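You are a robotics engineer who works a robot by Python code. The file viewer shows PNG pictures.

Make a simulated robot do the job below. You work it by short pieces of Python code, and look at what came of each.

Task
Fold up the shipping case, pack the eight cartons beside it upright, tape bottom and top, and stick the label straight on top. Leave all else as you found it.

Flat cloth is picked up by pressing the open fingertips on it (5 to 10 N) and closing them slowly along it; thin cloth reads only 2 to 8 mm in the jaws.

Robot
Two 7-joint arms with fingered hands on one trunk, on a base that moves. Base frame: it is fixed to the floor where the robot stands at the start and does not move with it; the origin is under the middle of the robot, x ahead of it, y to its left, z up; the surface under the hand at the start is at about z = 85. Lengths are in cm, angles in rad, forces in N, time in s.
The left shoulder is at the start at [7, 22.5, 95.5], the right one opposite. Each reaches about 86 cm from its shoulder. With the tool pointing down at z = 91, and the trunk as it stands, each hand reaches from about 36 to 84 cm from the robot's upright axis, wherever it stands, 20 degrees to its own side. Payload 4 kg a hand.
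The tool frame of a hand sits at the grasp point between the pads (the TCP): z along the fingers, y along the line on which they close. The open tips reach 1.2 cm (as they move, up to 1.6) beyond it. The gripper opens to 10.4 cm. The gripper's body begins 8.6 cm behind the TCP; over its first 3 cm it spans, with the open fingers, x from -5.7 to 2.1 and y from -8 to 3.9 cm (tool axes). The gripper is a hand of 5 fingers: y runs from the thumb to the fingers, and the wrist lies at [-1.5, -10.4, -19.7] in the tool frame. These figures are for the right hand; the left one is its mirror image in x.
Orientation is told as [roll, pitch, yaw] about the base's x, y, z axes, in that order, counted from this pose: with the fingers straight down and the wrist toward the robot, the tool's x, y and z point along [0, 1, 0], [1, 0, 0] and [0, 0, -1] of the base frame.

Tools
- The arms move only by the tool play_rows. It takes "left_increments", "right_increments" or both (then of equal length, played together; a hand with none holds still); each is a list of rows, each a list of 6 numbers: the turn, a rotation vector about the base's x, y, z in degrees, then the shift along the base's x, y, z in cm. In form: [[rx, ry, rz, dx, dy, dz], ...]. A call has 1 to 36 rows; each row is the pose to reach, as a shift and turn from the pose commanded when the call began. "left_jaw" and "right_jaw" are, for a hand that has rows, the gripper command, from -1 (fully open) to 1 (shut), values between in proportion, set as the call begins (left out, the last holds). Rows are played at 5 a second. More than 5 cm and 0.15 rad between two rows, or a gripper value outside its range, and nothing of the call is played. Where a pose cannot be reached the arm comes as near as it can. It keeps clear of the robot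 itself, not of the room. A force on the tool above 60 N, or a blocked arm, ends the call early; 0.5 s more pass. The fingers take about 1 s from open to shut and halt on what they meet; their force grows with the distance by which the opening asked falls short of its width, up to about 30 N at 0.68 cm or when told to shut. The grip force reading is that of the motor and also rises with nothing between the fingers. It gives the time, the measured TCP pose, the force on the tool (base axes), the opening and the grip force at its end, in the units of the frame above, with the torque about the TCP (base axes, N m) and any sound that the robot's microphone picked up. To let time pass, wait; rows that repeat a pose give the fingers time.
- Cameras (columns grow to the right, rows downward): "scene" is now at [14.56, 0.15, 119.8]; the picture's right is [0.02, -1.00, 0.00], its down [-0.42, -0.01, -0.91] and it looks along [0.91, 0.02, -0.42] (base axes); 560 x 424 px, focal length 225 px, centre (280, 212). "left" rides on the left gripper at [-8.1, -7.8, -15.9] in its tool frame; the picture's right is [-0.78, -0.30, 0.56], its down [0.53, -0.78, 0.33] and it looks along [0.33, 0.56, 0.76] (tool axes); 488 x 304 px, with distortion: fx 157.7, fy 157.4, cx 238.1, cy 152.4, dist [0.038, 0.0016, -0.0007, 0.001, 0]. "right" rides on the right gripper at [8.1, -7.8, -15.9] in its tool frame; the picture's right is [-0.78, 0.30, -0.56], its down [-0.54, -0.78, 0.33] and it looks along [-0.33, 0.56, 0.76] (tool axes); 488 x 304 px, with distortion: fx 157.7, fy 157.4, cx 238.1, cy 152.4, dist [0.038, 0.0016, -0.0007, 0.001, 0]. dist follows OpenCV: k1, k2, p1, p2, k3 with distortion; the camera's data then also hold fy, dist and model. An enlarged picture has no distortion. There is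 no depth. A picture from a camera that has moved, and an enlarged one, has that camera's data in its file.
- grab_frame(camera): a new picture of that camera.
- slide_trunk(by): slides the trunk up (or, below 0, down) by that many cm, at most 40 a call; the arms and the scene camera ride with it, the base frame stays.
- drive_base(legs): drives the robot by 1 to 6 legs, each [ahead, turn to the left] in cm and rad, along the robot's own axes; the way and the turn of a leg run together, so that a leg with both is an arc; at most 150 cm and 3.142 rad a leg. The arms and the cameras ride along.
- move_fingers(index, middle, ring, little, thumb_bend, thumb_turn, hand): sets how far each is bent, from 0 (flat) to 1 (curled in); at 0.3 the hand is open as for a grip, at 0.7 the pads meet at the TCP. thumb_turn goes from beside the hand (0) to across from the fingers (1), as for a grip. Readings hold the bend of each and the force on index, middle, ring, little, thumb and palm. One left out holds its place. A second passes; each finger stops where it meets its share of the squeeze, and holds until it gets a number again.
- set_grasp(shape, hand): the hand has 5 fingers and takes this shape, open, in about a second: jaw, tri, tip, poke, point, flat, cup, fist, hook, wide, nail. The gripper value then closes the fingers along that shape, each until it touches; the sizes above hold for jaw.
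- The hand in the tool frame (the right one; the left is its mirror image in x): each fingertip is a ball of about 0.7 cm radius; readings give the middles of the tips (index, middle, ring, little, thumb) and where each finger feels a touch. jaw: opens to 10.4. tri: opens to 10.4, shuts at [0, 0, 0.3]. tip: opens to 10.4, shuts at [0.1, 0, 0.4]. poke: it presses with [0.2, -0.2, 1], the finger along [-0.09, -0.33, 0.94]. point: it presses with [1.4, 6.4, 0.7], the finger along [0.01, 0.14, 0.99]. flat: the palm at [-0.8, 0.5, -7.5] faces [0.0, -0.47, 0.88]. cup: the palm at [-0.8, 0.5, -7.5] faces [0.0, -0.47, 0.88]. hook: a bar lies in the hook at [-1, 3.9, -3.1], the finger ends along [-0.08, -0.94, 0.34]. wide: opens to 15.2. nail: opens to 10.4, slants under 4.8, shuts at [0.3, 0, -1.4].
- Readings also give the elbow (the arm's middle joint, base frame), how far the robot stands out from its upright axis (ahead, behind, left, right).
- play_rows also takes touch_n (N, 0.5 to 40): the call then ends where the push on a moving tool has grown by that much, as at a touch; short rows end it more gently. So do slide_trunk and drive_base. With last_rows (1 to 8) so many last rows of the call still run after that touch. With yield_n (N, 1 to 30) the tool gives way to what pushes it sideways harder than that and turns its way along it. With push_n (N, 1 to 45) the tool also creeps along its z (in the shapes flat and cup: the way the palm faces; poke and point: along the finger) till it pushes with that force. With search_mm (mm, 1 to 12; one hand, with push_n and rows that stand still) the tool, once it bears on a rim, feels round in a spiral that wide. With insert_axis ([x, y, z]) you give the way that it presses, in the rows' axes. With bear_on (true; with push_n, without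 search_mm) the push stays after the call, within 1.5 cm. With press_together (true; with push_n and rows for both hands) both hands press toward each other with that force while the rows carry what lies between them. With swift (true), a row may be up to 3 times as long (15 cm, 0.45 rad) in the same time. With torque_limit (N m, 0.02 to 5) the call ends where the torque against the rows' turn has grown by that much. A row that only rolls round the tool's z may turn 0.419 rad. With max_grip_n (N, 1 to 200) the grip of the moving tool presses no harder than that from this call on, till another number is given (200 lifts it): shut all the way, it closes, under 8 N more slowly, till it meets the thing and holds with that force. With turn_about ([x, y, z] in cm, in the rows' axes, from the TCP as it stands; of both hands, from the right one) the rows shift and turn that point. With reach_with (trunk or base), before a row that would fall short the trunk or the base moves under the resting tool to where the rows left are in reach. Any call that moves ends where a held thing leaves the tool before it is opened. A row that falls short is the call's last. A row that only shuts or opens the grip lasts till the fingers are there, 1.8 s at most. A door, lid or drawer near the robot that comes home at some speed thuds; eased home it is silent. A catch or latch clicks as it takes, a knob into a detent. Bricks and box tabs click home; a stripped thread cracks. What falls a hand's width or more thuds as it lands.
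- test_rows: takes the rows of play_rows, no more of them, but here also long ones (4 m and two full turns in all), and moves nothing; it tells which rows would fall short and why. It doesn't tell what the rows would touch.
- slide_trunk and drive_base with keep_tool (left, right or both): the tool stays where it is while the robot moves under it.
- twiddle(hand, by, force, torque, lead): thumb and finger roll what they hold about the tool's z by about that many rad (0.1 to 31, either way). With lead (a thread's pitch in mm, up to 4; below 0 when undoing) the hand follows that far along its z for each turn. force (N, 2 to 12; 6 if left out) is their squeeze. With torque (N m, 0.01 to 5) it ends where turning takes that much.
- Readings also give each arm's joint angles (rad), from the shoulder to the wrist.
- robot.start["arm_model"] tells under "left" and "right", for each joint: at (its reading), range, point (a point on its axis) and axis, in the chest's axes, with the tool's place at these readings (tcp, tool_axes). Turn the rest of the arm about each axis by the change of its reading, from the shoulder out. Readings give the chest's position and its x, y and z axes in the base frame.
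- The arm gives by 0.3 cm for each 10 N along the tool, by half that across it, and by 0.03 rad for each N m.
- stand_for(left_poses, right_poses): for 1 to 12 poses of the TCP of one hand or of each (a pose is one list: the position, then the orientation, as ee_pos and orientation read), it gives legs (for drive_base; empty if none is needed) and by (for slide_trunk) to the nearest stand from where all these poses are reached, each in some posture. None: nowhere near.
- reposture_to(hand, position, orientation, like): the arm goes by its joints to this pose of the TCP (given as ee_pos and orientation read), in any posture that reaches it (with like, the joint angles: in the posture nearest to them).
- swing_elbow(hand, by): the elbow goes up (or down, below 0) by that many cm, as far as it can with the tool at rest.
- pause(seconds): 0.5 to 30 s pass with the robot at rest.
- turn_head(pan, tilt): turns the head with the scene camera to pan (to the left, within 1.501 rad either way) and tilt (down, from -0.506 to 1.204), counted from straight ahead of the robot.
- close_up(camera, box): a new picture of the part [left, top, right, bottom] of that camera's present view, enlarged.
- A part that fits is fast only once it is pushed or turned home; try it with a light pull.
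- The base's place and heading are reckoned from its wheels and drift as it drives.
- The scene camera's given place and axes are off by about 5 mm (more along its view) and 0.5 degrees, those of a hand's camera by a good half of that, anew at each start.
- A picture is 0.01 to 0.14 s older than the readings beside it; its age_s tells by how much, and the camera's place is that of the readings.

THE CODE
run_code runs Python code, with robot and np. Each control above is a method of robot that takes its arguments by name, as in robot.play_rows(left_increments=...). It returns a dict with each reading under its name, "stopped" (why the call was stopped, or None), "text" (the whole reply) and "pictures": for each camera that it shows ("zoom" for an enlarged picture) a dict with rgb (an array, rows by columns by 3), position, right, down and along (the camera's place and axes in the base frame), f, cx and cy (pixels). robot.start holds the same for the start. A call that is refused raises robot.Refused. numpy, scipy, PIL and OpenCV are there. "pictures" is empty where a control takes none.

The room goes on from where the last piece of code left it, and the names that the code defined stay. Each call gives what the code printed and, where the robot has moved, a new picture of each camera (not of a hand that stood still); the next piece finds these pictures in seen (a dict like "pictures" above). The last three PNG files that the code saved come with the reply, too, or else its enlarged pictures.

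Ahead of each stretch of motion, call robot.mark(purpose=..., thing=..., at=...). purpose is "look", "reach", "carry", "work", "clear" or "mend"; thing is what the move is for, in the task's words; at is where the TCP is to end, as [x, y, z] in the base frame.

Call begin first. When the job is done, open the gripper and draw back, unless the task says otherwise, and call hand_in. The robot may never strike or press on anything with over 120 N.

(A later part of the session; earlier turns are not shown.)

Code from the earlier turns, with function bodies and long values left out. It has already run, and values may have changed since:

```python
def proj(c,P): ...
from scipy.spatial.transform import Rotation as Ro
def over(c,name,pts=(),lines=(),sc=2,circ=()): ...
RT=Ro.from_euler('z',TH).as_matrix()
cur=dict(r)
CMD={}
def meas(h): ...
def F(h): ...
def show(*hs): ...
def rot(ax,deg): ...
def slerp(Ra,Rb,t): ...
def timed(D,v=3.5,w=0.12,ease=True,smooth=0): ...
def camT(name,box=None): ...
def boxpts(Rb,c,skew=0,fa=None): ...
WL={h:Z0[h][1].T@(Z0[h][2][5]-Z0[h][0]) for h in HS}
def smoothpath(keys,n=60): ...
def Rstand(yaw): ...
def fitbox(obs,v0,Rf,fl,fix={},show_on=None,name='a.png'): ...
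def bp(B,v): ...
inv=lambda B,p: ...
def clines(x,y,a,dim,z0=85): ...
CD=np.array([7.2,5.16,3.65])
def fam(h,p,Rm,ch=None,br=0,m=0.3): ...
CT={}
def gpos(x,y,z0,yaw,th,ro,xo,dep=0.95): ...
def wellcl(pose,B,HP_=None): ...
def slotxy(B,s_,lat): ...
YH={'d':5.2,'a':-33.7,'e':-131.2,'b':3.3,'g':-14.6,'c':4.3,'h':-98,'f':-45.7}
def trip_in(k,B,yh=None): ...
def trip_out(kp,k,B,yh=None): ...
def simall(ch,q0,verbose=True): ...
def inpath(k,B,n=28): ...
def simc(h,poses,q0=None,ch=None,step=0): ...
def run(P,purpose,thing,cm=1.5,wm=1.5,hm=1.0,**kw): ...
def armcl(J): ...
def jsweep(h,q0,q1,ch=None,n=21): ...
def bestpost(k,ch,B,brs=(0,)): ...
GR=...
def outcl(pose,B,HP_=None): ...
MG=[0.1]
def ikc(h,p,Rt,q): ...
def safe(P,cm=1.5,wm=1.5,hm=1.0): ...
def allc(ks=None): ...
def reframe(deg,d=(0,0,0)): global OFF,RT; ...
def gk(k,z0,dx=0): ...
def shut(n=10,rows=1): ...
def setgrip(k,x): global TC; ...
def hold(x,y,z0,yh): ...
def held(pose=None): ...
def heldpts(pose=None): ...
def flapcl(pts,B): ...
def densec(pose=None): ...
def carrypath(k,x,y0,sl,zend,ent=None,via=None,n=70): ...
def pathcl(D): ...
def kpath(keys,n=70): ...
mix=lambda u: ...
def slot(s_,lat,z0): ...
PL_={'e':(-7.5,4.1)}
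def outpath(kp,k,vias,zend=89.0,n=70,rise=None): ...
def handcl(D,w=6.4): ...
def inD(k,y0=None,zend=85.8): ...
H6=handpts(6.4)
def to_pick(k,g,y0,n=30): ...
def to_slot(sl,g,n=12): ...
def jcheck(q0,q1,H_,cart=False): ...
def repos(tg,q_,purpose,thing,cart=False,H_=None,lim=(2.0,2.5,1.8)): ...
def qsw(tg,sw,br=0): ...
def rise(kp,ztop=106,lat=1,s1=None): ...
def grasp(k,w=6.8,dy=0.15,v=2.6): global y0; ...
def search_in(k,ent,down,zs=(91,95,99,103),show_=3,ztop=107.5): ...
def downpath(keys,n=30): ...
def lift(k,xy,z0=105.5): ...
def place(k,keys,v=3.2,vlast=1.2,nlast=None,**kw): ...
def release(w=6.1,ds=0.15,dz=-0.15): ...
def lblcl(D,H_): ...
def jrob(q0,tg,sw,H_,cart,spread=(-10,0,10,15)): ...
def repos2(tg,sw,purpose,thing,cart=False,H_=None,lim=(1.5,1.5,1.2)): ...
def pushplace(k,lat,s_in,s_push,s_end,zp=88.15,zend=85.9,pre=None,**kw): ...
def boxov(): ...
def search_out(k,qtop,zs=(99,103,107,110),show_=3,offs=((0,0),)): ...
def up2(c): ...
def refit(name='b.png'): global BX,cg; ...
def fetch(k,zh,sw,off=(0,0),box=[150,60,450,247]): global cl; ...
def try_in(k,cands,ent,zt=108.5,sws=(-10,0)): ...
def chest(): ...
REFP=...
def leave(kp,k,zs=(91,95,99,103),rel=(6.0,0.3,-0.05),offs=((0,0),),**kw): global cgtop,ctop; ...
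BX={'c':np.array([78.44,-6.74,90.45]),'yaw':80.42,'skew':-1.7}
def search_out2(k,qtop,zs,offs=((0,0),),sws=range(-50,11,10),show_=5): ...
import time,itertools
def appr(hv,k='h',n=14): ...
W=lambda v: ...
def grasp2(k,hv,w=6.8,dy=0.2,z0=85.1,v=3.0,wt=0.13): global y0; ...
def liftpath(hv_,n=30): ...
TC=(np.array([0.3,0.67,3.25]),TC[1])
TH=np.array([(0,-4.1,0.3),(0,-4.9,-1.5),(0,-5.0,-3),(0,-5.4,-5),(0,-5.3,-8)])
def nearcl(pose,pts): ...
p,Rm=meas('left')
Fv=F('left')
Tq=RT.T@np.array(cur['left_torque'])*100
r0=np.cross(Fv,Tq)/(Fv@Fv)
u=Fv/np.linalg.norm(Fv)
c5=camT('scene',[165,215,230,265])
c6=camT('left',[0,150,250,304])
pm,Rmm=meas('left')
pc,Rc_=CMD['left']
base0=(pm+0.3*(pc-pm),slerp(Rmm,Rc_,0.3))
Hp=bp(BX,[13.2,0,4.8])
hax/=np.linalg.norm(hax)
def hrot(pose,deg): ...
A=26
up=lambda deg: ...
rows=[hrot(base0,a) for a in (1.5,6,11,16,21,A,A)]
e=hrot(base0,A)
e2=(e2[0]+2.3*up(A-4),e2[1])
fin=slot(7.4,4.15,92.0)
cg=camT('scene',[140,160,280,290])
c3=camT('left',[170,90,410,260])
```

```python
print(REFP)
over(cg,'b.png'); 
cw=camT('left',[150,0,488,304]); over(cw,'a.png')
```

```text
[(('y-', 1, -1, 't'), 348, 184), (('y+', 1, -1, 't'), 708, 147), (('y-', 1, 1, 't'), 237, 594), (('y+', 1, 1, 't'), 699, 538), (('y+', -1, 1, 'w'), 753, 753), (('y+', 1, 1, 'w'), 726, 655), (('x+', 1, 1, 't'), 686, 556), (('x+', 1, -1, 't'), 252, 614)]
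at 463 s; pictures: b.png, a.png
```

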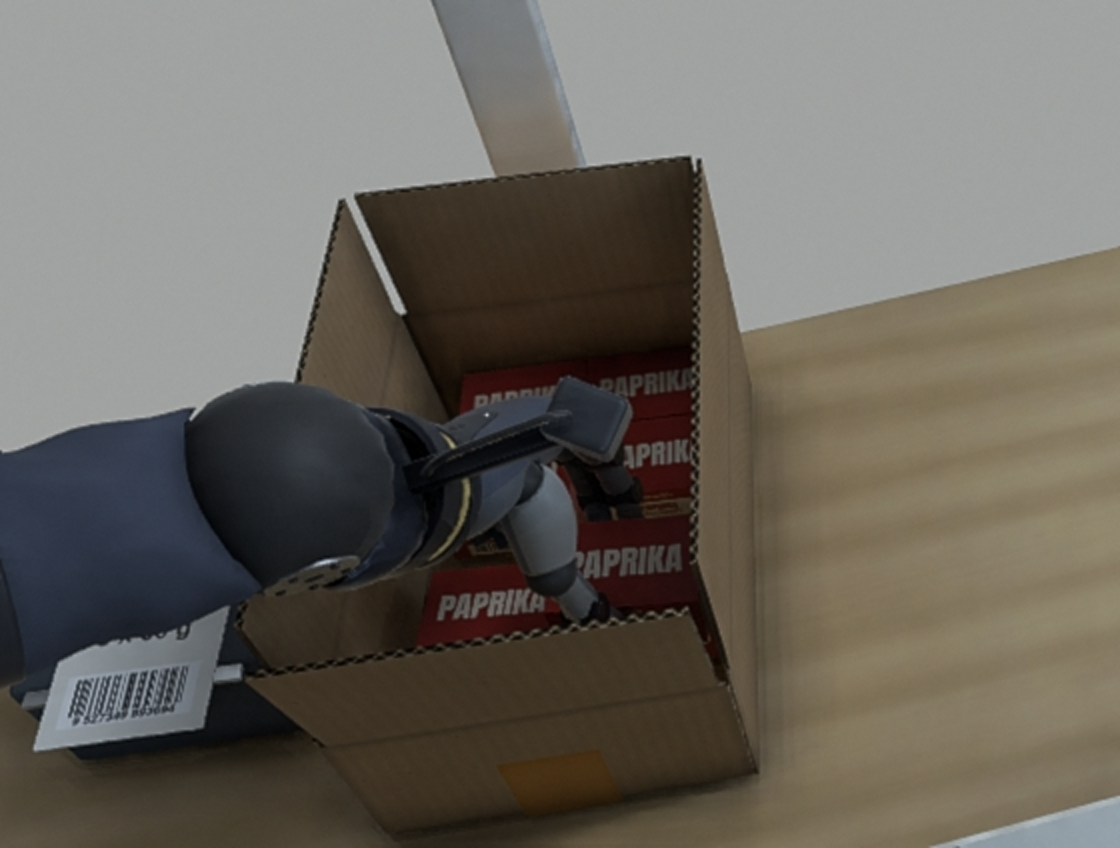

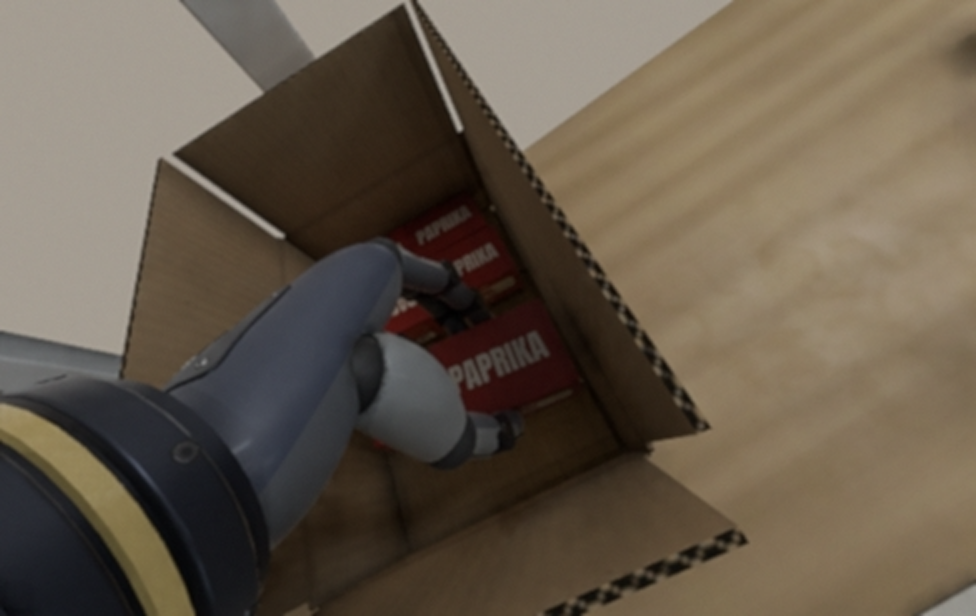

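```python
obs=[(('y-',1,-1,'t'),cg,341,200),(('y+',1,-1,'t'),cg,701,160),(('y-',1,1,'t'),cg,234,626),(('y+',1,1,'t'),cg,697,562),(('y+',-1,1,'w'),cg,757,771),(('x+',1,1,'t'),cg,690,613),(('x+',1,-1,'t'),cg,244,679),(('x-',1,-1,'t'),cg,355,193),(('x-',1,1,'t'),cg,689,156),
 (('y+',1,1,'t'),cw,710,428),(('x+',1,1,'t'),cw,748,542),(('y-',1,-1,'t'),cw,160,158),(('x-',1,1,'t'),cw,403,3),(('x-',1,-1,'t'),cw,173,153)]
v,Pn=fitbox(obs,[*BX['c'],BX['yaw'],-1.73,0,0,0,0,0,0],Rstand,[('y-',1),('y+',1),('x+',1),('x-',1)],fix={2:90.45,4:-1.73,5:0,6:0},show_on=cg,name='b.png')
print('moved',inv(BX,v[:3])[:2],round(v[3]-BX['yaw'],1))
for k_,c_,u,w in obs: print(k_,(proj(c_,Pn[k_])*2-[u,w]).round(0))
BX={'c':v[:3].copy(),'yaw':v[3],'skew':-1.7}
c3=camT('left',[170,90,410,260]); over(c3,'a.png',lines=boxov()); print(inv(BX,held()[0]))
```

```text
fit [77.25 -6.44 90.45 81.19 -1.73  0.    0.    0.7   0.2  -9.71 -0.7 ] res 2.7
moved [ 1.23 -0.09] 0.8
('y-', 1, -1, 't') [-1. -1.]
('y+', 1, -1, 't') [-0. -1.]
('y-', 1, 1, 't') [0. 3.]
('y+', 1, 1, 't') [-1.  2.]
('y+', -1, 1, 'w') [3. 1.]
('x+', 1, 1, 't') [-5.  3.]
('x+', 1, -1, 't') [-2.  0.]
('x-', 1, -1, 't') [-1.  0.]
('x-', 1, 1, 't') [ 2. -1.]
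('y+', 1, 1, 't') [-0. -2.]
('x+', 1, 1, 't') [ 1. -2.]
('y-', 1, -1, 't') [3. 2.]
('x-', 1, 1, 't') [ 1. -1.]
('x-', 1, -1, 't') [2. 1.]
[5.98 4.37 1.65]
at 463 s; pictures: b.png, a.png
```

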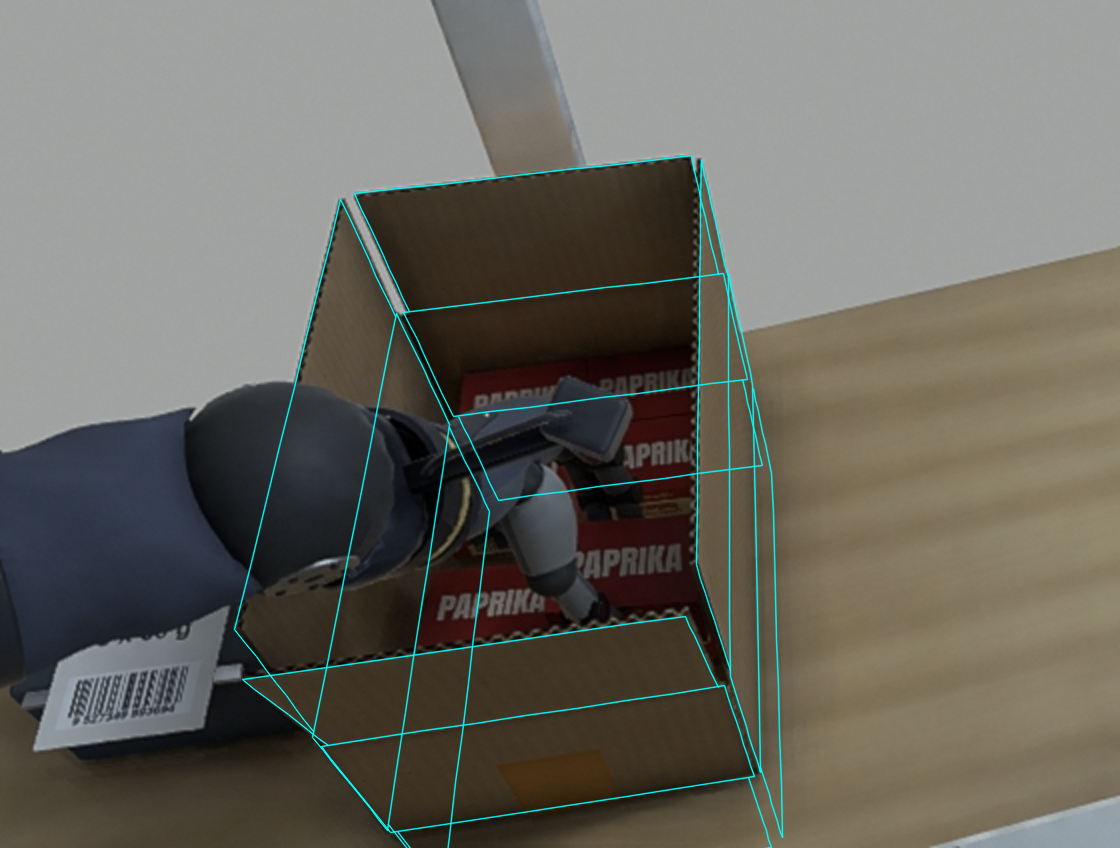

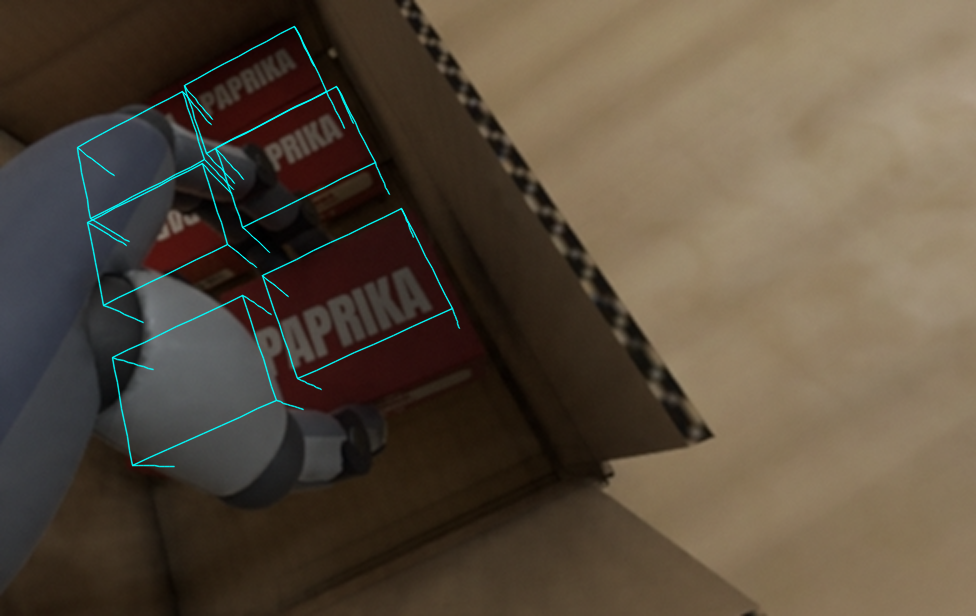

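```python
s0,l0=inv(BX,held(CMD['left'])[0])[:2]; s0-=np.tan(np.radians(BX['skew']))*l0; print(s0,l0)
la=4.15
ks=[(7.0,la,91.3),(7.55,la,90.4),(8.2,la,89.85),(8.4,la,89.2),(8.35,la,88.6),(7.7,la,88.4),(6.9,la,88.4),(6.1,la,88.4),(5.5,la,88.4),(5.5,la,88.4)]
r=run({'left':[slot(*k_) for k_ in ks]},'carry','carton into the case',wm=2.5,touch_n=8)
print('carton at',inv(BX,held()[0])[:2],held()[0][2],cur['left_touch'])
PL_['g']=(0.3,4.1)
cg=camT('scene',[140,160,280,290]); over(cg,'b.png',lines=boxpts(Rstand(BX['yaw']),BX['c'],BX['skew'],{('x+',1):-10})[1])
c3=camT('left',[170,90,410,260]); over(c3,'a.png',lines=boxov())
```

```text
6.229887367306995 4.160517077450987
left 0.1 card/wall/hand/err (7.2, 9.7, 13.6, 0.0) q_end [ 0.97  0.91 -1.56  1.68  0.62 -0.72  1.4 ] 
STOP stopped in row 6 (left hand): the force on the tool changed by as much as was asked; the commanded pose now lies on the row's line, as far along as the tool got
l p [68.91 -8.83 92.76] err [0. 0. 0.] 0.0deg F [ 0.58 -0.18  1.  ] w 4.5 ff [7.1, 5.8, 0.0, 0.0, 13.4, 0.0] el [ 50.59  25.64 124.42] q [0.93, 0.962, -1.532, 1.808, 0.553, -0.784, 1.463]
carton at [8.17 4.29] 89.50787170897382 [[-0.84, 2.27, 0.38], [0.88, 2.46, 0.37], None, None, [0.02, -2.8, 0.2]]
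at 465 s; pictures: scene, left, b.png, a.png
```

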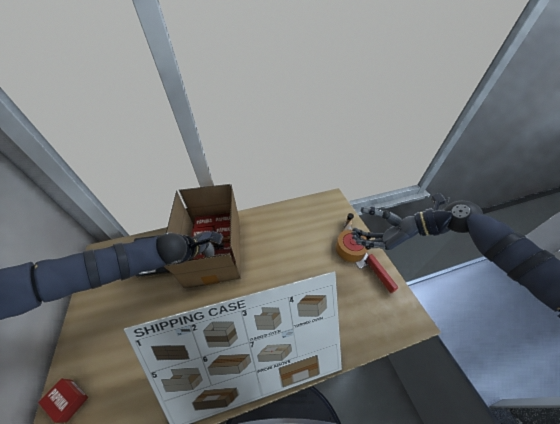

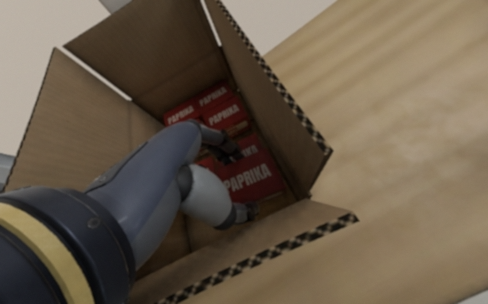

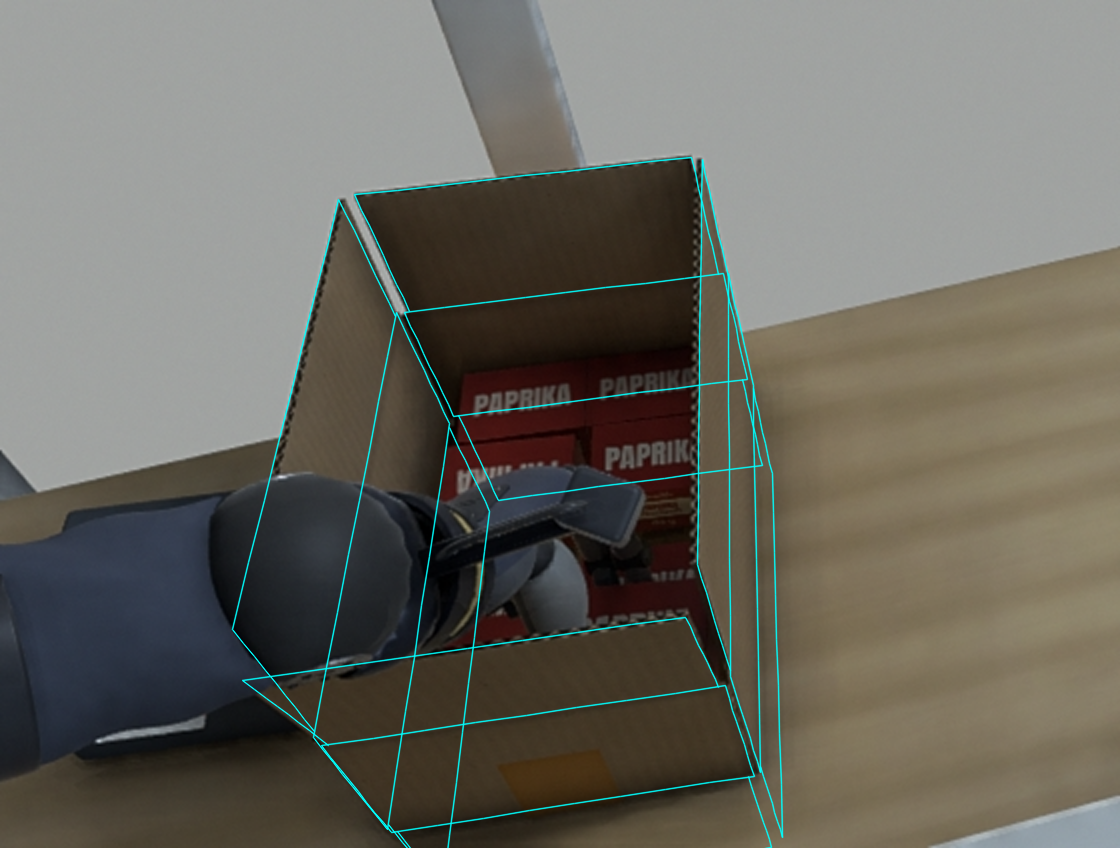

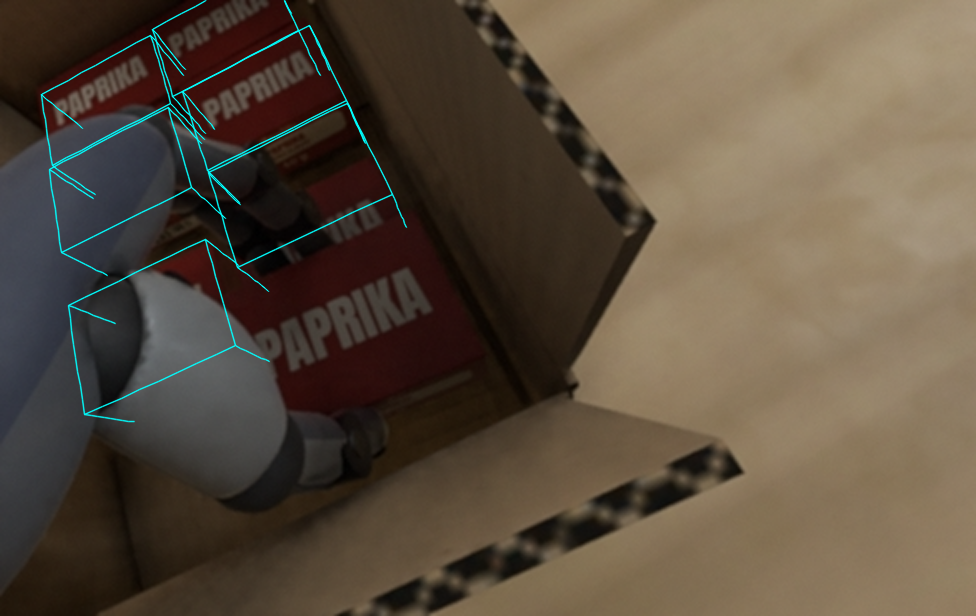

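```python
def bright(c,g=2.2):
    c=dict(c); c['rgb']=np.clip((np.asarray(c['rgb'])/255.)**(1/1.5)*255*1.15,0,255); return c
PL_['g']=(3.0,4.1)
c3=bright(camT('left',[215,125,325,215])); over(c3,'a.png',lines=clines(*slotxy(BX,3.0,4.1),BX['yaw']-1,CD,85.75)+clines(*held()[0][:2],BX['yaw']-1,CD,held()[0][2]))
over(c3,'c.png')
c5=bright(camT('scene',[175,225,235,270])); over(c5,'b.png')
print(F('left'),cur['left_torque'])
p,Rm=meas('left')
for la_ in (-4,-2,0): print(la_,(Rm.T@(bp(BX,[13.03+1.53-0.03*la_,la_,13.72])-p)).round(1))
```

```text
[ 0.58 -0.18  1.  ] [0.01, 0.06, -0.03]
-4 [  4.5  -8.  -12.3]
-2 [  2.5  -7.9 -11.7]
0 [  0.6  -7.8 -11.2]
at 465 s; pictures: a.png, c.png, b.png
```

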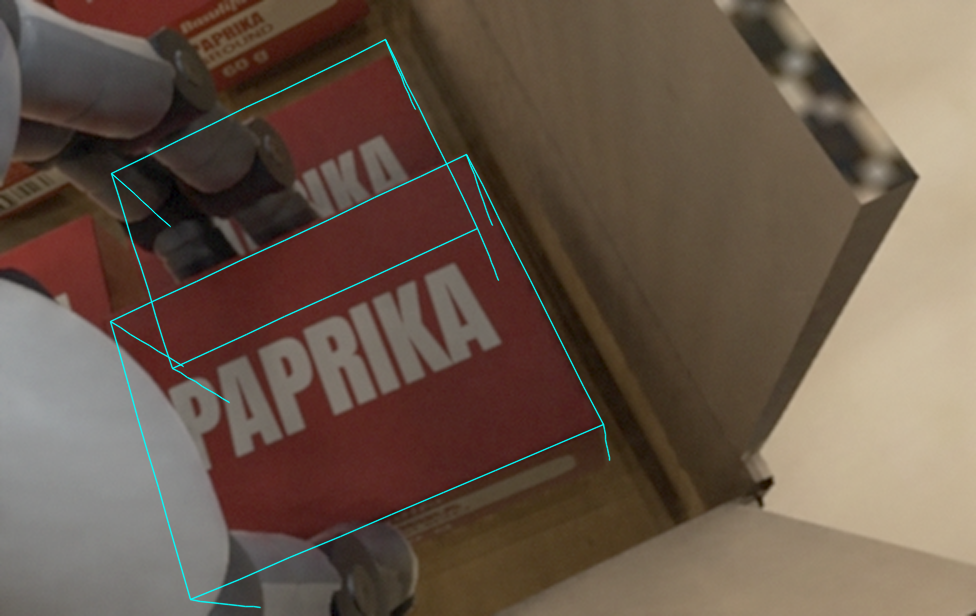

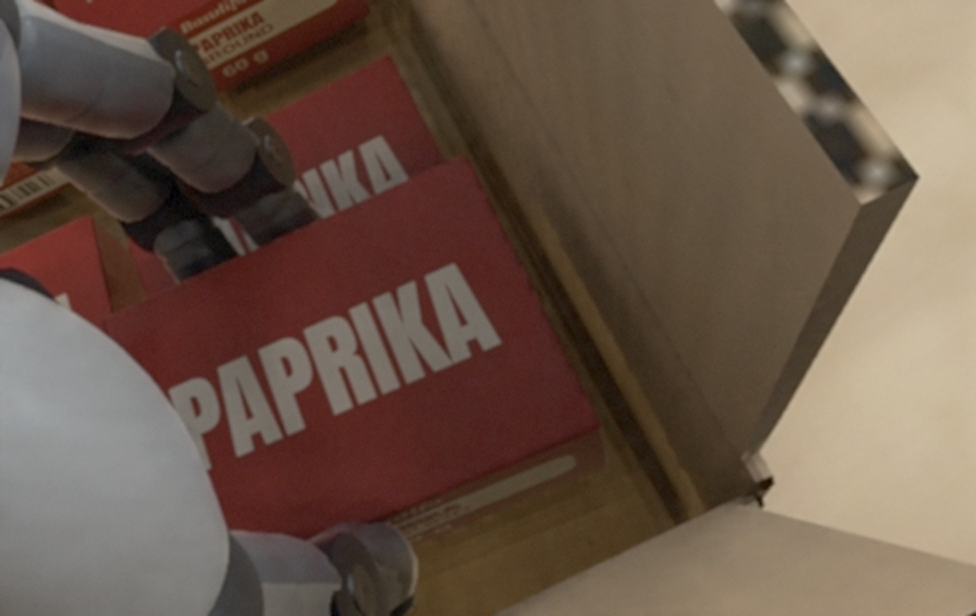

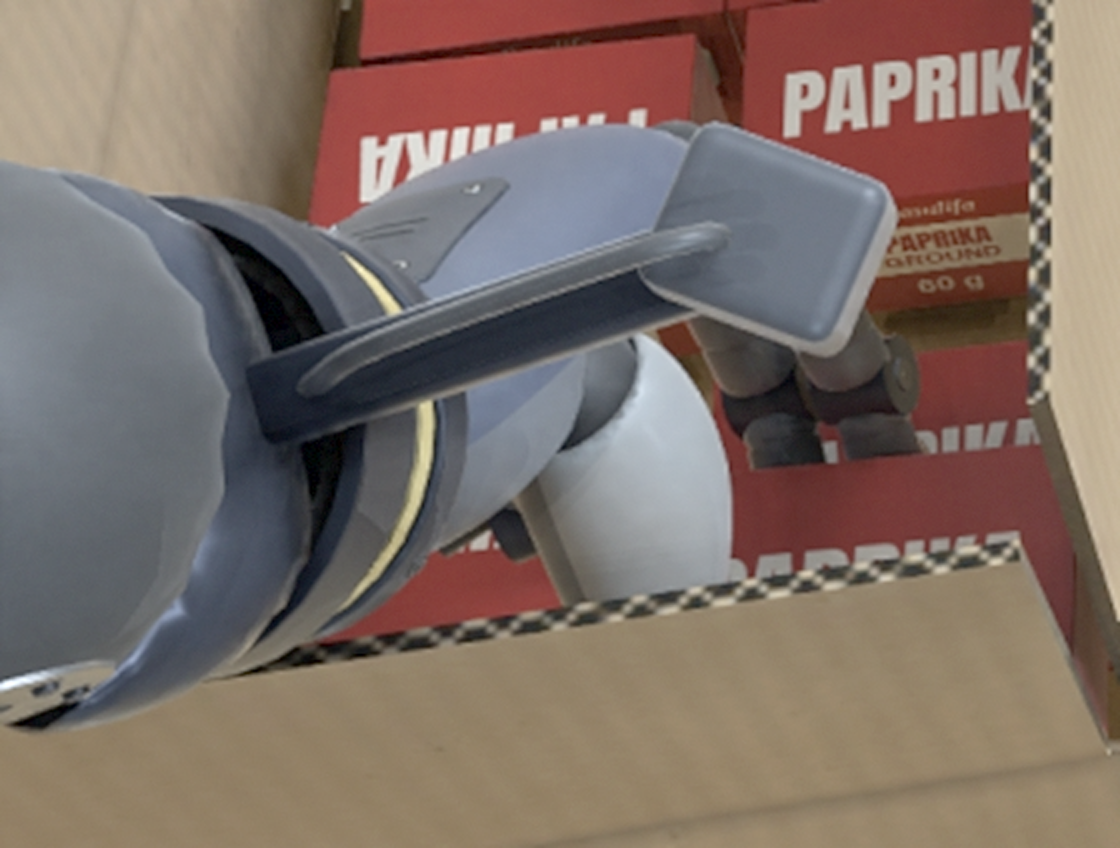

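```python
def slotT(s_,lat,z0,tl):
    p,Rm=slot(s_,lat,z0); c=np.r_[slotxy(BX,s_,lat),z0+2.95]; ax=rot('z',BX['yaw']-90)@[0,1.,0]
    Rr=Ro.from_rotvec(ax*np.radians(tl)).as_matrix(); a=np.radians(tl)
    return (c+Rr@(p-c)+[0,0,2.58*np.sin(a)-2.95*(1-np.cos(a))],Rr@Rm)
def bs(P):
    q=np.array([inv(BX,x) for x in np.atleast_2d(P)]); q[:,0]-=np.tan(np.radians(BX['skew']))*q[:,1]; q[:,2]+=90.45; return q
ENV=np.array([(0.3,0.65),(1.0,0.25),(1.73,-0.38),(2.1,-0.9),(2.3,-1.8),(2.55,-2.9)])
def gaps(pose,edge=(2.85,89.35),df=0,dt=0,fl=10):
    tp=np.array(cur['left_fingertips']); out=[]
    for i in (0,1):
        q=bs(np.array([tp[i]+[0,a+df,b] for a,b in ENV])@pose[1].T+pose[0]); out.append(np.interp(edge[1],q[:,2],q[:,0])-edge[0])
    th=nearcl(pose,TH[:3]-[0,dt,0])
    # flap angle needed to keep its edge 3.3 from the wrist axis
    need=0
    for a in np.arange(0,45,0.5):
        E=np.array([bp(BX,[12.95+9.05*np.sin(np.radians(a))-0.03*l,l,4.8+9.05*np.cos(np.radians(a))]) for l in np.arange(-8,8,0.5)])
        t=(E-pose[0])@pose[1]-WL['left']; d=t@[0,0.6,0.8]; r_=np.linalg.norm(t-np.outer(d,[0,0.6,0.8]),axis=1)
        if ((r_<3.2)&(d<8.85)).any(): need=a+0.5
    cq=bs(heldpts(pose)); lo=cq[cq[:,2]<cq[:,2].min()+1.2]
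    return 'fing %.2f thumb %.1f flap %.0f farbottom %.2f zmin %.2f'%(min(out),th,need,lo[:,0].min(),cq[:,2].min())
print('now',gaps(meas('left')))
for tl in (0,4,8,12):
    for s_,z_ in ((8.5,89.3),(8.5,88.3),(8.5,86.0),(8.8,86.0)): print(tl,s_,z_,gaps(slotT(s_,4.15,z_,tl)))
```

```text
now fing 2.18 thumb 0.4 flap 12 farbottom 5.55 zmin 89.49
0 8.5 89.3 fing 2.38 thumb 0.2 flap 14 farbottom 5.76 zmin 89.30
0 8.5 88.3 fing 2.38 thumb 0.3 flap 18 farbottom 5.76 zmin 88.30
0 8.5 86.0 fing 0.28 thumb 0.3 flap 25 farbottom 5.76 zmin 86.00
0 8.8 86.0 fing 0.58 thumb 0.0 flap 26 farbottom 6.06 zmin 86.00
4 8.5 89.3 fing 2.45 thumb 0.4 flap 7 farbottom 5.97 zmin 89.30
4 8.5 88.3 fing 2.45 thumb 0.4 flap 10 farbottom 5.97 zmin 88.30
4 8.5 86.0 fing 0.17 thumb 0.5 flap 17 farbottom 5.97 zmin 86.00
4 8.8 86.0 fing 0.47 thumb 0.2 flap 19 farbottom 6.27 zmin 86.00
8 8.5 89.3 fing 2.53 thumb 0.6 flap 0 farbottom 6.20 zmin 89.29
8 8.5 88.3 fing 2.53 thumb 0.6 flap 4 farbottom 6.20 zmin 88.29
8 8.5 86.0 fing 0.06 thumb 0.6 flap 10 farbottom 6.20 zmin 85.99
8 8.8 86.0 fing 0.36 thumb 0.3 flap 11 farbottom 6.50 zmin 85.99
12 8.5 89.3 fing 2.62 thumb 0.8 flap 0 farbottom 6.43 zmin 89.29
12 8.5 88.3 fing 2.62 thumb 0.8 flap 0 farbottom 6.43 zmin 88.29
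12 8.5 86.0 fing -0.09 thumb 0.8 flap 2 farbottom 6.43 zmin 85.99
12 8.8 86.0 fing 0.21 thumb 0.5 flap 4 farbottom 6.73 zmin 85.99
at 465 s; pictures: none, as the robot has not moved
```

```python
la=4.15
ks=[(8.5,89.8,4),(8.75,89.5,8),(8.75,88.9,8),(8.55,88.35,8),(7.8,88.3,8),(6.9,88.3,8),(6.1,88.3,8),(5.45,88.3,8),(5.45,88.3,8),(6.3,88.3,8),(7.4,88.3,8),(8.4,88.1,8),(8.75,87.4,8),(8.75,86.7,8),(8.75,86.0,8)]
r=run({'left':[slotT(s_,la,z_,tl) for s_,z_,tl in ks]},'carry','carton into the case',wm=2.5,touch_n=8)
print(gaps(meas('left')),cur['left_touch'])
PL_['g']=(0.3,4.1)
cg=camT('scene',[140,160,280,290]); over(cg,'b.png',lines=boxpts(Rstand(BX['yaw']),BX['c'],BX['skew'],{('x+',1):-10})[1])
c3=bright(camT('left',[170,90,410,260])); over(c3,'a.png',lines=boxov())
```

```text
left 0.1 card/wall/hand/err (8.2, 10.0, 14.4, 0.0) q_end [ 0.96  0.9  -1.58  1.67  0.78 -0.75  1.32] 
l p [68.6  -8.56 89.41] err [ 0.07  0.06 -0.12] 0.4deg F [-0.64  0.5   0.5 ] w 4.52 ff [6.7, 7.5, 0.0, 0.0, 13.2, 0.0] el [ 51.54  23.75 123.85] q [0.946, 0.901, -1.569, 1.665, 0.773, -0.745, 1.316]
fing 0.02 thumb 0.4 flap 11 farbottom 6.36 zmin 85.87 [[-0.78, 2.47, 0.48], [0.72, 2.45, 0.33], None, None, [0.1, -2.79, 0.36]]
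at 470 s; pictures: scene, left, b.png, a.png
```

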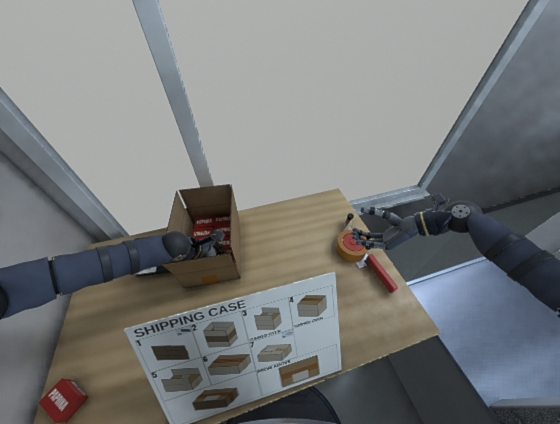

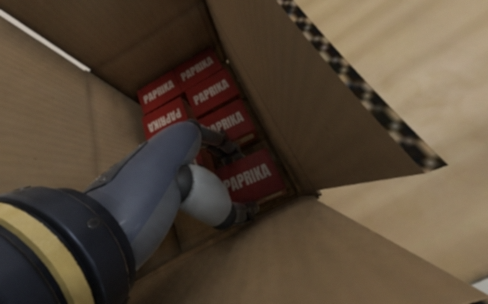

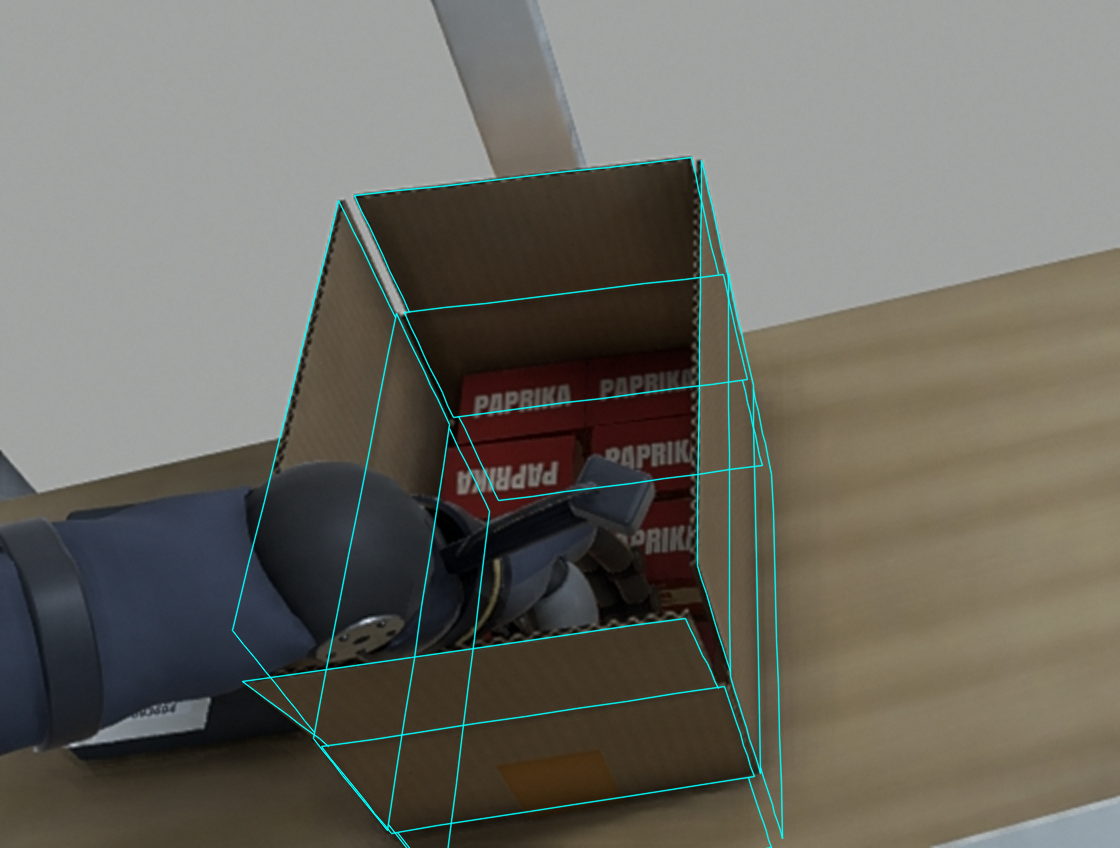

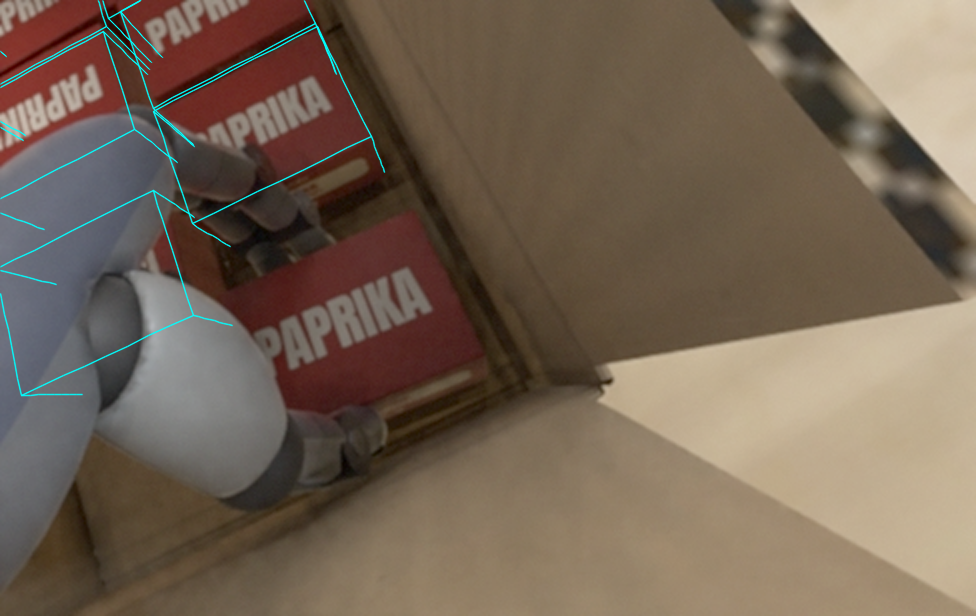

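```python
PL_['h']=(8.95,4.15)
r=release(5.45,0.3,0.2); show('left')
D=[slotT(*k_) for k_ in smoothpath([(9.0,4.15,86.3,8),(8.8,4.15,88.5,8),(7.3,3.5,95,6),(5.0,1.5,107.5,2)],30)]
d0=CMD['left'][0]-D[0][0]; D=[(p+d0*max(0,1-i/6),Rm) for i,(p,Rm) in enumerate(D)]
print([nearcl(d,TH) for d in D[::3]])
r=run(timed({'left':D},v=4.0,w=0.14),'clear','carton',wm=2.5)
ctop=camT('left',[130,50,430,237]); over(ctop,'a.png',lines=boxov())
cg=camT('scene',[140,160,280,290]); over(cg,'b.png',lines=boxpts(Rstand(BX['yaw']),BX['c'],BX['skew'],{('x+',1):-10})[1])
qtop=np.array(cur['left_joint angles']); k='f'; YH[k]=CT[k][2]-90
def hovers(k,cands,sws=range(-80,-29,10),show_=8):
    out=[]
    for c_ in cands:
        hv=(*c_,*GR[k]); tg=gpos(*hv); f_={x[0]:x for x in fam('left',*tg,None,0,0.02)}
        S0=[s for s in sws if s in f_]; js={s:jcheck(qtop,f_[s][3],H6) for s in S0}; D=appr(hv,k); MG[0]=0.1
        ds={s:simc('left',D,f_[s][3]) for s in S0}
        for sw in S0:
            S=[s for s in (sw-10,sw,sw+10) if s in js]
            j=np.min([js[s] for s in S],0); o=np.min([ds[s][1][:3] for s in S],0); e=max(ds[s][1][3] for s in S)
            out.append((min(j[0],j[1],j[2]+0.5,o.min(),5)-5*e+0.1*len(S),hv[:4],sw,len(S),j,o,e))
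    out.sort(key=lambda t:-t[0])
    for o in out[:show_]: print(o)
hovers('f',list(itertools.product((46,50),(26,29),(102,106),(-25,-40))))
```

```text
l p [68.29 -8.45 89.54] err [ 0.06  0.13 -0.19] 0.4deg F [ 1.97  1.03 -1.1 ] w 5.07 ff [0.0, 0.6, 0.0, 0.0, 3.0, 0.0] el [ 51.24  24.33 123.82] q [0.944, 0.908, -1.567, 1.679, 0.766, -0.752, 1.325]
[np.float64(0.1), np.float64(0.1), np.float64(0.2), np.float64(0.3), np.float64(0.4), np.float64(0.8), np.float64(1.3), np.float64(1.8), np.float64(2.8), np.float64(5.2)]
left 0.1 card/wall/hand/err (8.9, 6.9, 15.4, 0.0) q_end [ 1.29  1.11 -1.42  1.94  1.1  -1.05  1.15] 
l p [ 72.4   -6.36 110.93] err [-0.13  0.2   0.1 ] 0.3deg F [ 1.05 -0.45 -0.4 ] w 5.46 ff [0.0, 0.1, 0.1, 0.0, 0.0, 0.0] el [ 50.64  28.39 132.69] q [1.311, 1.121, -1.44, 1.943, 1.107, -1.04, 1.152]
(np.float64(2.3), (46, 26, 102, -25), -60, 3, array([2.5, 6.7, 4.1]), array([13.3,  2. , 13.7]), 0.0)
(np.float64(2.3), (46, 26, 102, -25), -50, 3, array([4.4, 6.7, 3.1]), array([18.2,  2. , 13.7]), 0.0)
(np.float64(2.3), (46, 26, 102, -25), -40, 3, array([4.9, 6.7, 2.3]), array([20.9,  2. , 13.7]), 0.0)
(np.float64(2.3), (46, 26, 102, -40), -50, 3, array([5.3, 6.7, 3.1]), array([18.1,  2. , 13.2]), 0.0)
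(np.float64(2.3), (46, 26, 102, -40), -40, 3, array([5.8, 6.7, 2.2]), array([21.2,  2. , 13.2]), 0.0)
(np.float64(2.3), (46, 26, 106, -25), -50, 3, array([6.4, 6.7, 4.1]), array([18.6,  2. , 14.2]), 0.0)
(np.float64(2.3), (46, 26, 106, -25), -40, 3, array([6.8, 6.7, 4.1]), array([21.8,  2. , 14.2]), 0.0)
(np.float64(2.3), (46, 26, 106, -40), -50, 3, array([7.1, 6.7, 4.1]), array([18.8,  2. , 13.7]), 0.0)
at 473 s; pictures: scene, left, a.png, b.png
```

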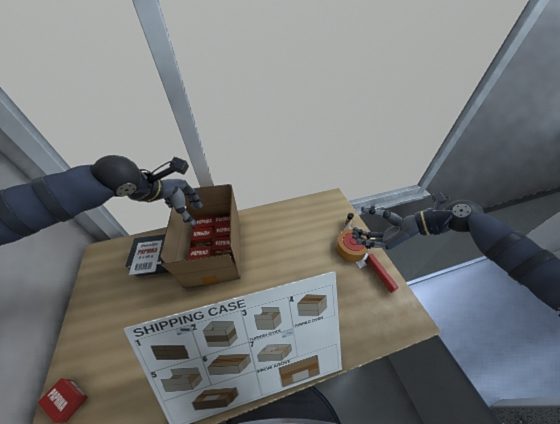

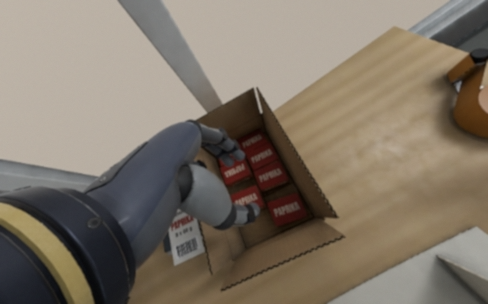

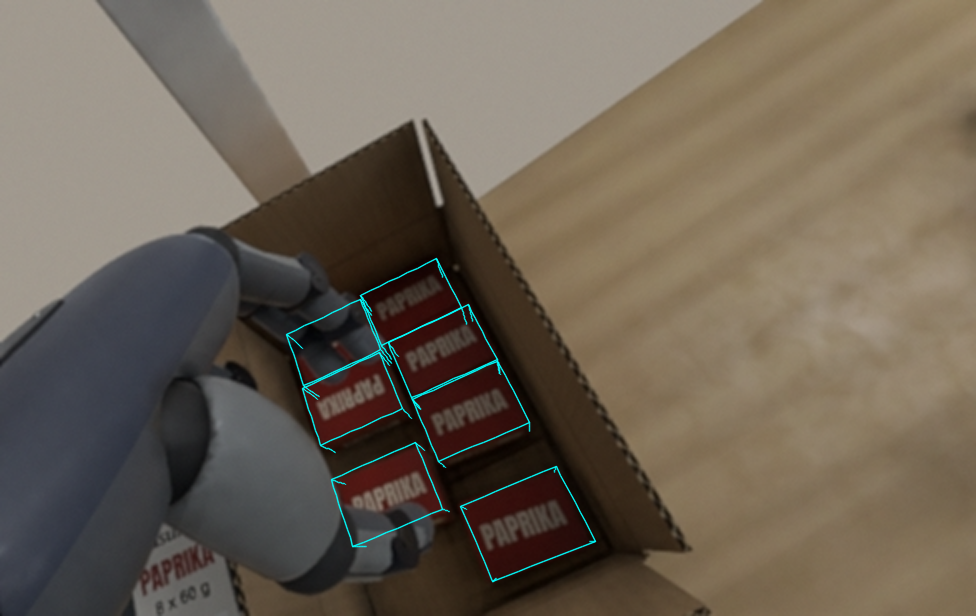

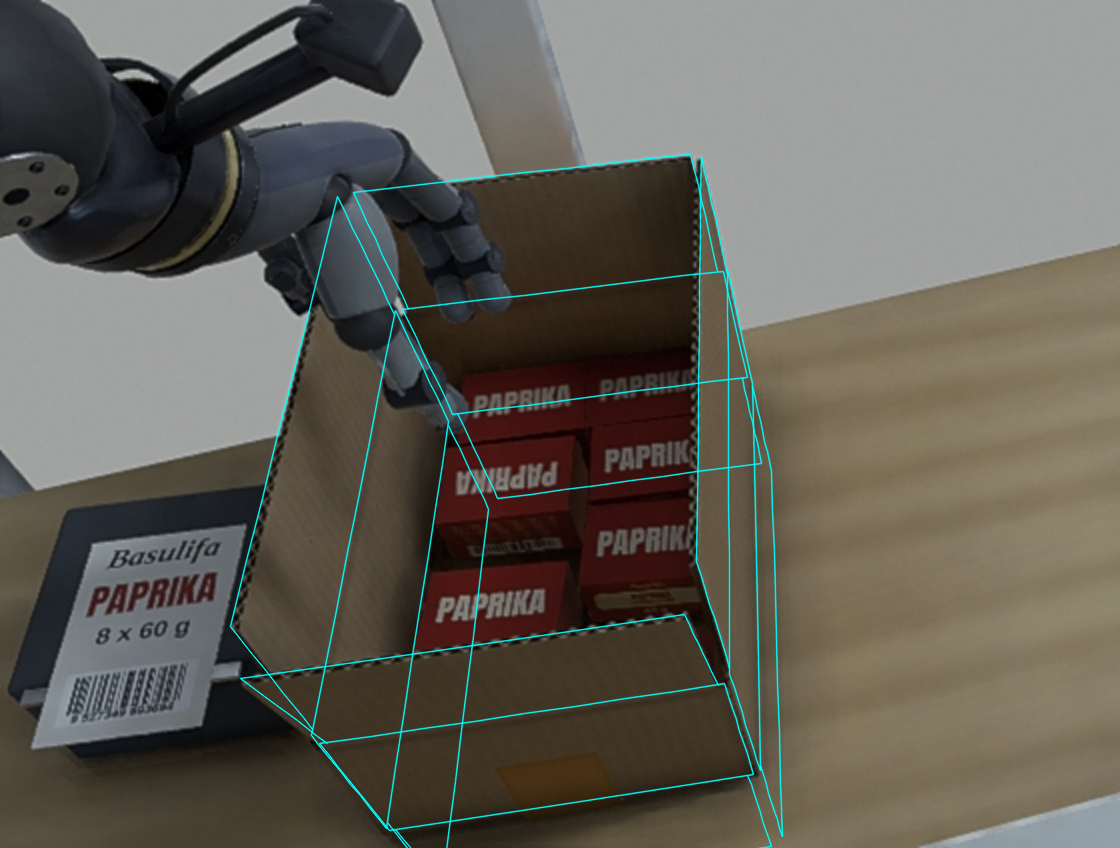

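```python
TCh=TC
for g in ((6,-7,1.5),(6,-4,1.5),(6,-2,1.5),(6,0,1.5),(6,-4,0.8),(6,-7,0.5),(8,-4,1.5),(6,-4,2.2)):
    p,Rm=gpos(0,0,0.1,0,*g); TC=(p,Rm)
    GR['f']=g; hv=(46,26,105,-35,*g); q_=qsw(gpos(*hv),-50); o=simc('left',appr(hv,'f'),q_)[1]
    print(g,'pick',o,[wellcl(slotT(s_,-4.2,z_,8),BX)[2:].round(1) for s_,z_ in ((8.7,89.5),(5.45,88.3),(8.75,86))])
TC=TCh
```

```text
(6, -7, 1.5) pick (21.4, 2.0, 13.6, 0.0) [array([1.4, 4.1]), array([1.4, 2.9]), array([1.4, 0.6])]
(6, -4, 1.5) pick (21.6, 1.3, 13.9, 0.0) [array([1.2, 4.8]), array([1.2, 3.6]), array([1.2, 1.5])]
(6, -2, 1.5) pick (21.7, 0.8, 14.2, 0.0) [array([1. , 5.3]), array([1. , 4.1]), array([1. , 2.1])]
(6, 0, 1.5) pick (21.9, 0.3, 14.4, 0.0) [array([0.7, 5.7]), array([0.7, 4.6]), array([0.7, 2.8])]
(6, -4, 0.8) pick (21.7, 0.8, 14.5, 0.0) [array([0.5, 5. ]), array([0.5, 3.8]), array([0.5, 2. ])]
(6, -7, 0.5) pick (21.5, 1.3, 14.5, 0.0) [array([0.4, 4.3]), array([0.4, 3.1]), array([0.4, 1.3])]
(8, -4, 1.5) pick (21.4, 1.8, 13.8, 0.0) [array([1.2, 4.9]), array([1.2, 3.7]), array([1.2, 1.6])]
(6, -4, 2.2) pick (21.5, 1.8, 13.4, 0.0) [array([1.9, 4.7]), array([1.9, 3.5]), array([1.9, 1.2])]
at 473 s; pictures: none, as the robot has not moved
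```

```python
GR['f']=(6.5,-7.5,1.5); hv=(46.5,27,104,-35,*GR['f']); r=repos2(gpos(*hv),-50,'reach','carton')
if r is not None:
    cl=camT('left',[150,110,400,304]); over(cl,'a.png',lines=allc(['f'])+[((30,39,85),(93,39,85)),((0,43,0),(100,43,0))])
    print(simc('left',appr(hv,'f'))[1])
```

```text
spread card/wall/flap [6.3 6.7 3.4]
joint path card/wall/flap [6.9 6.7 4.1]
l p [ 45.58  25.62 107.04] err [-0.   -0.01  0.01] 0.2deg F [-0.16 -0.38  0.6 ] w 5.46 ff [0.0, 0.1, 0.1, 0.0, 0.1, 0.0] el [ 13.49  21.31 111.22] q [-0.632, 0.284, 1.239, 2.372, 1.206, -1.724, -0.785]
took 4.9 []
asked [-0.6   0.28  1.25  2.37  1.2  -1.75 -0.79]
(21.6, 2.3, 14.4, 0.0)
at 478 s; pictures: scene, left, a.png
```

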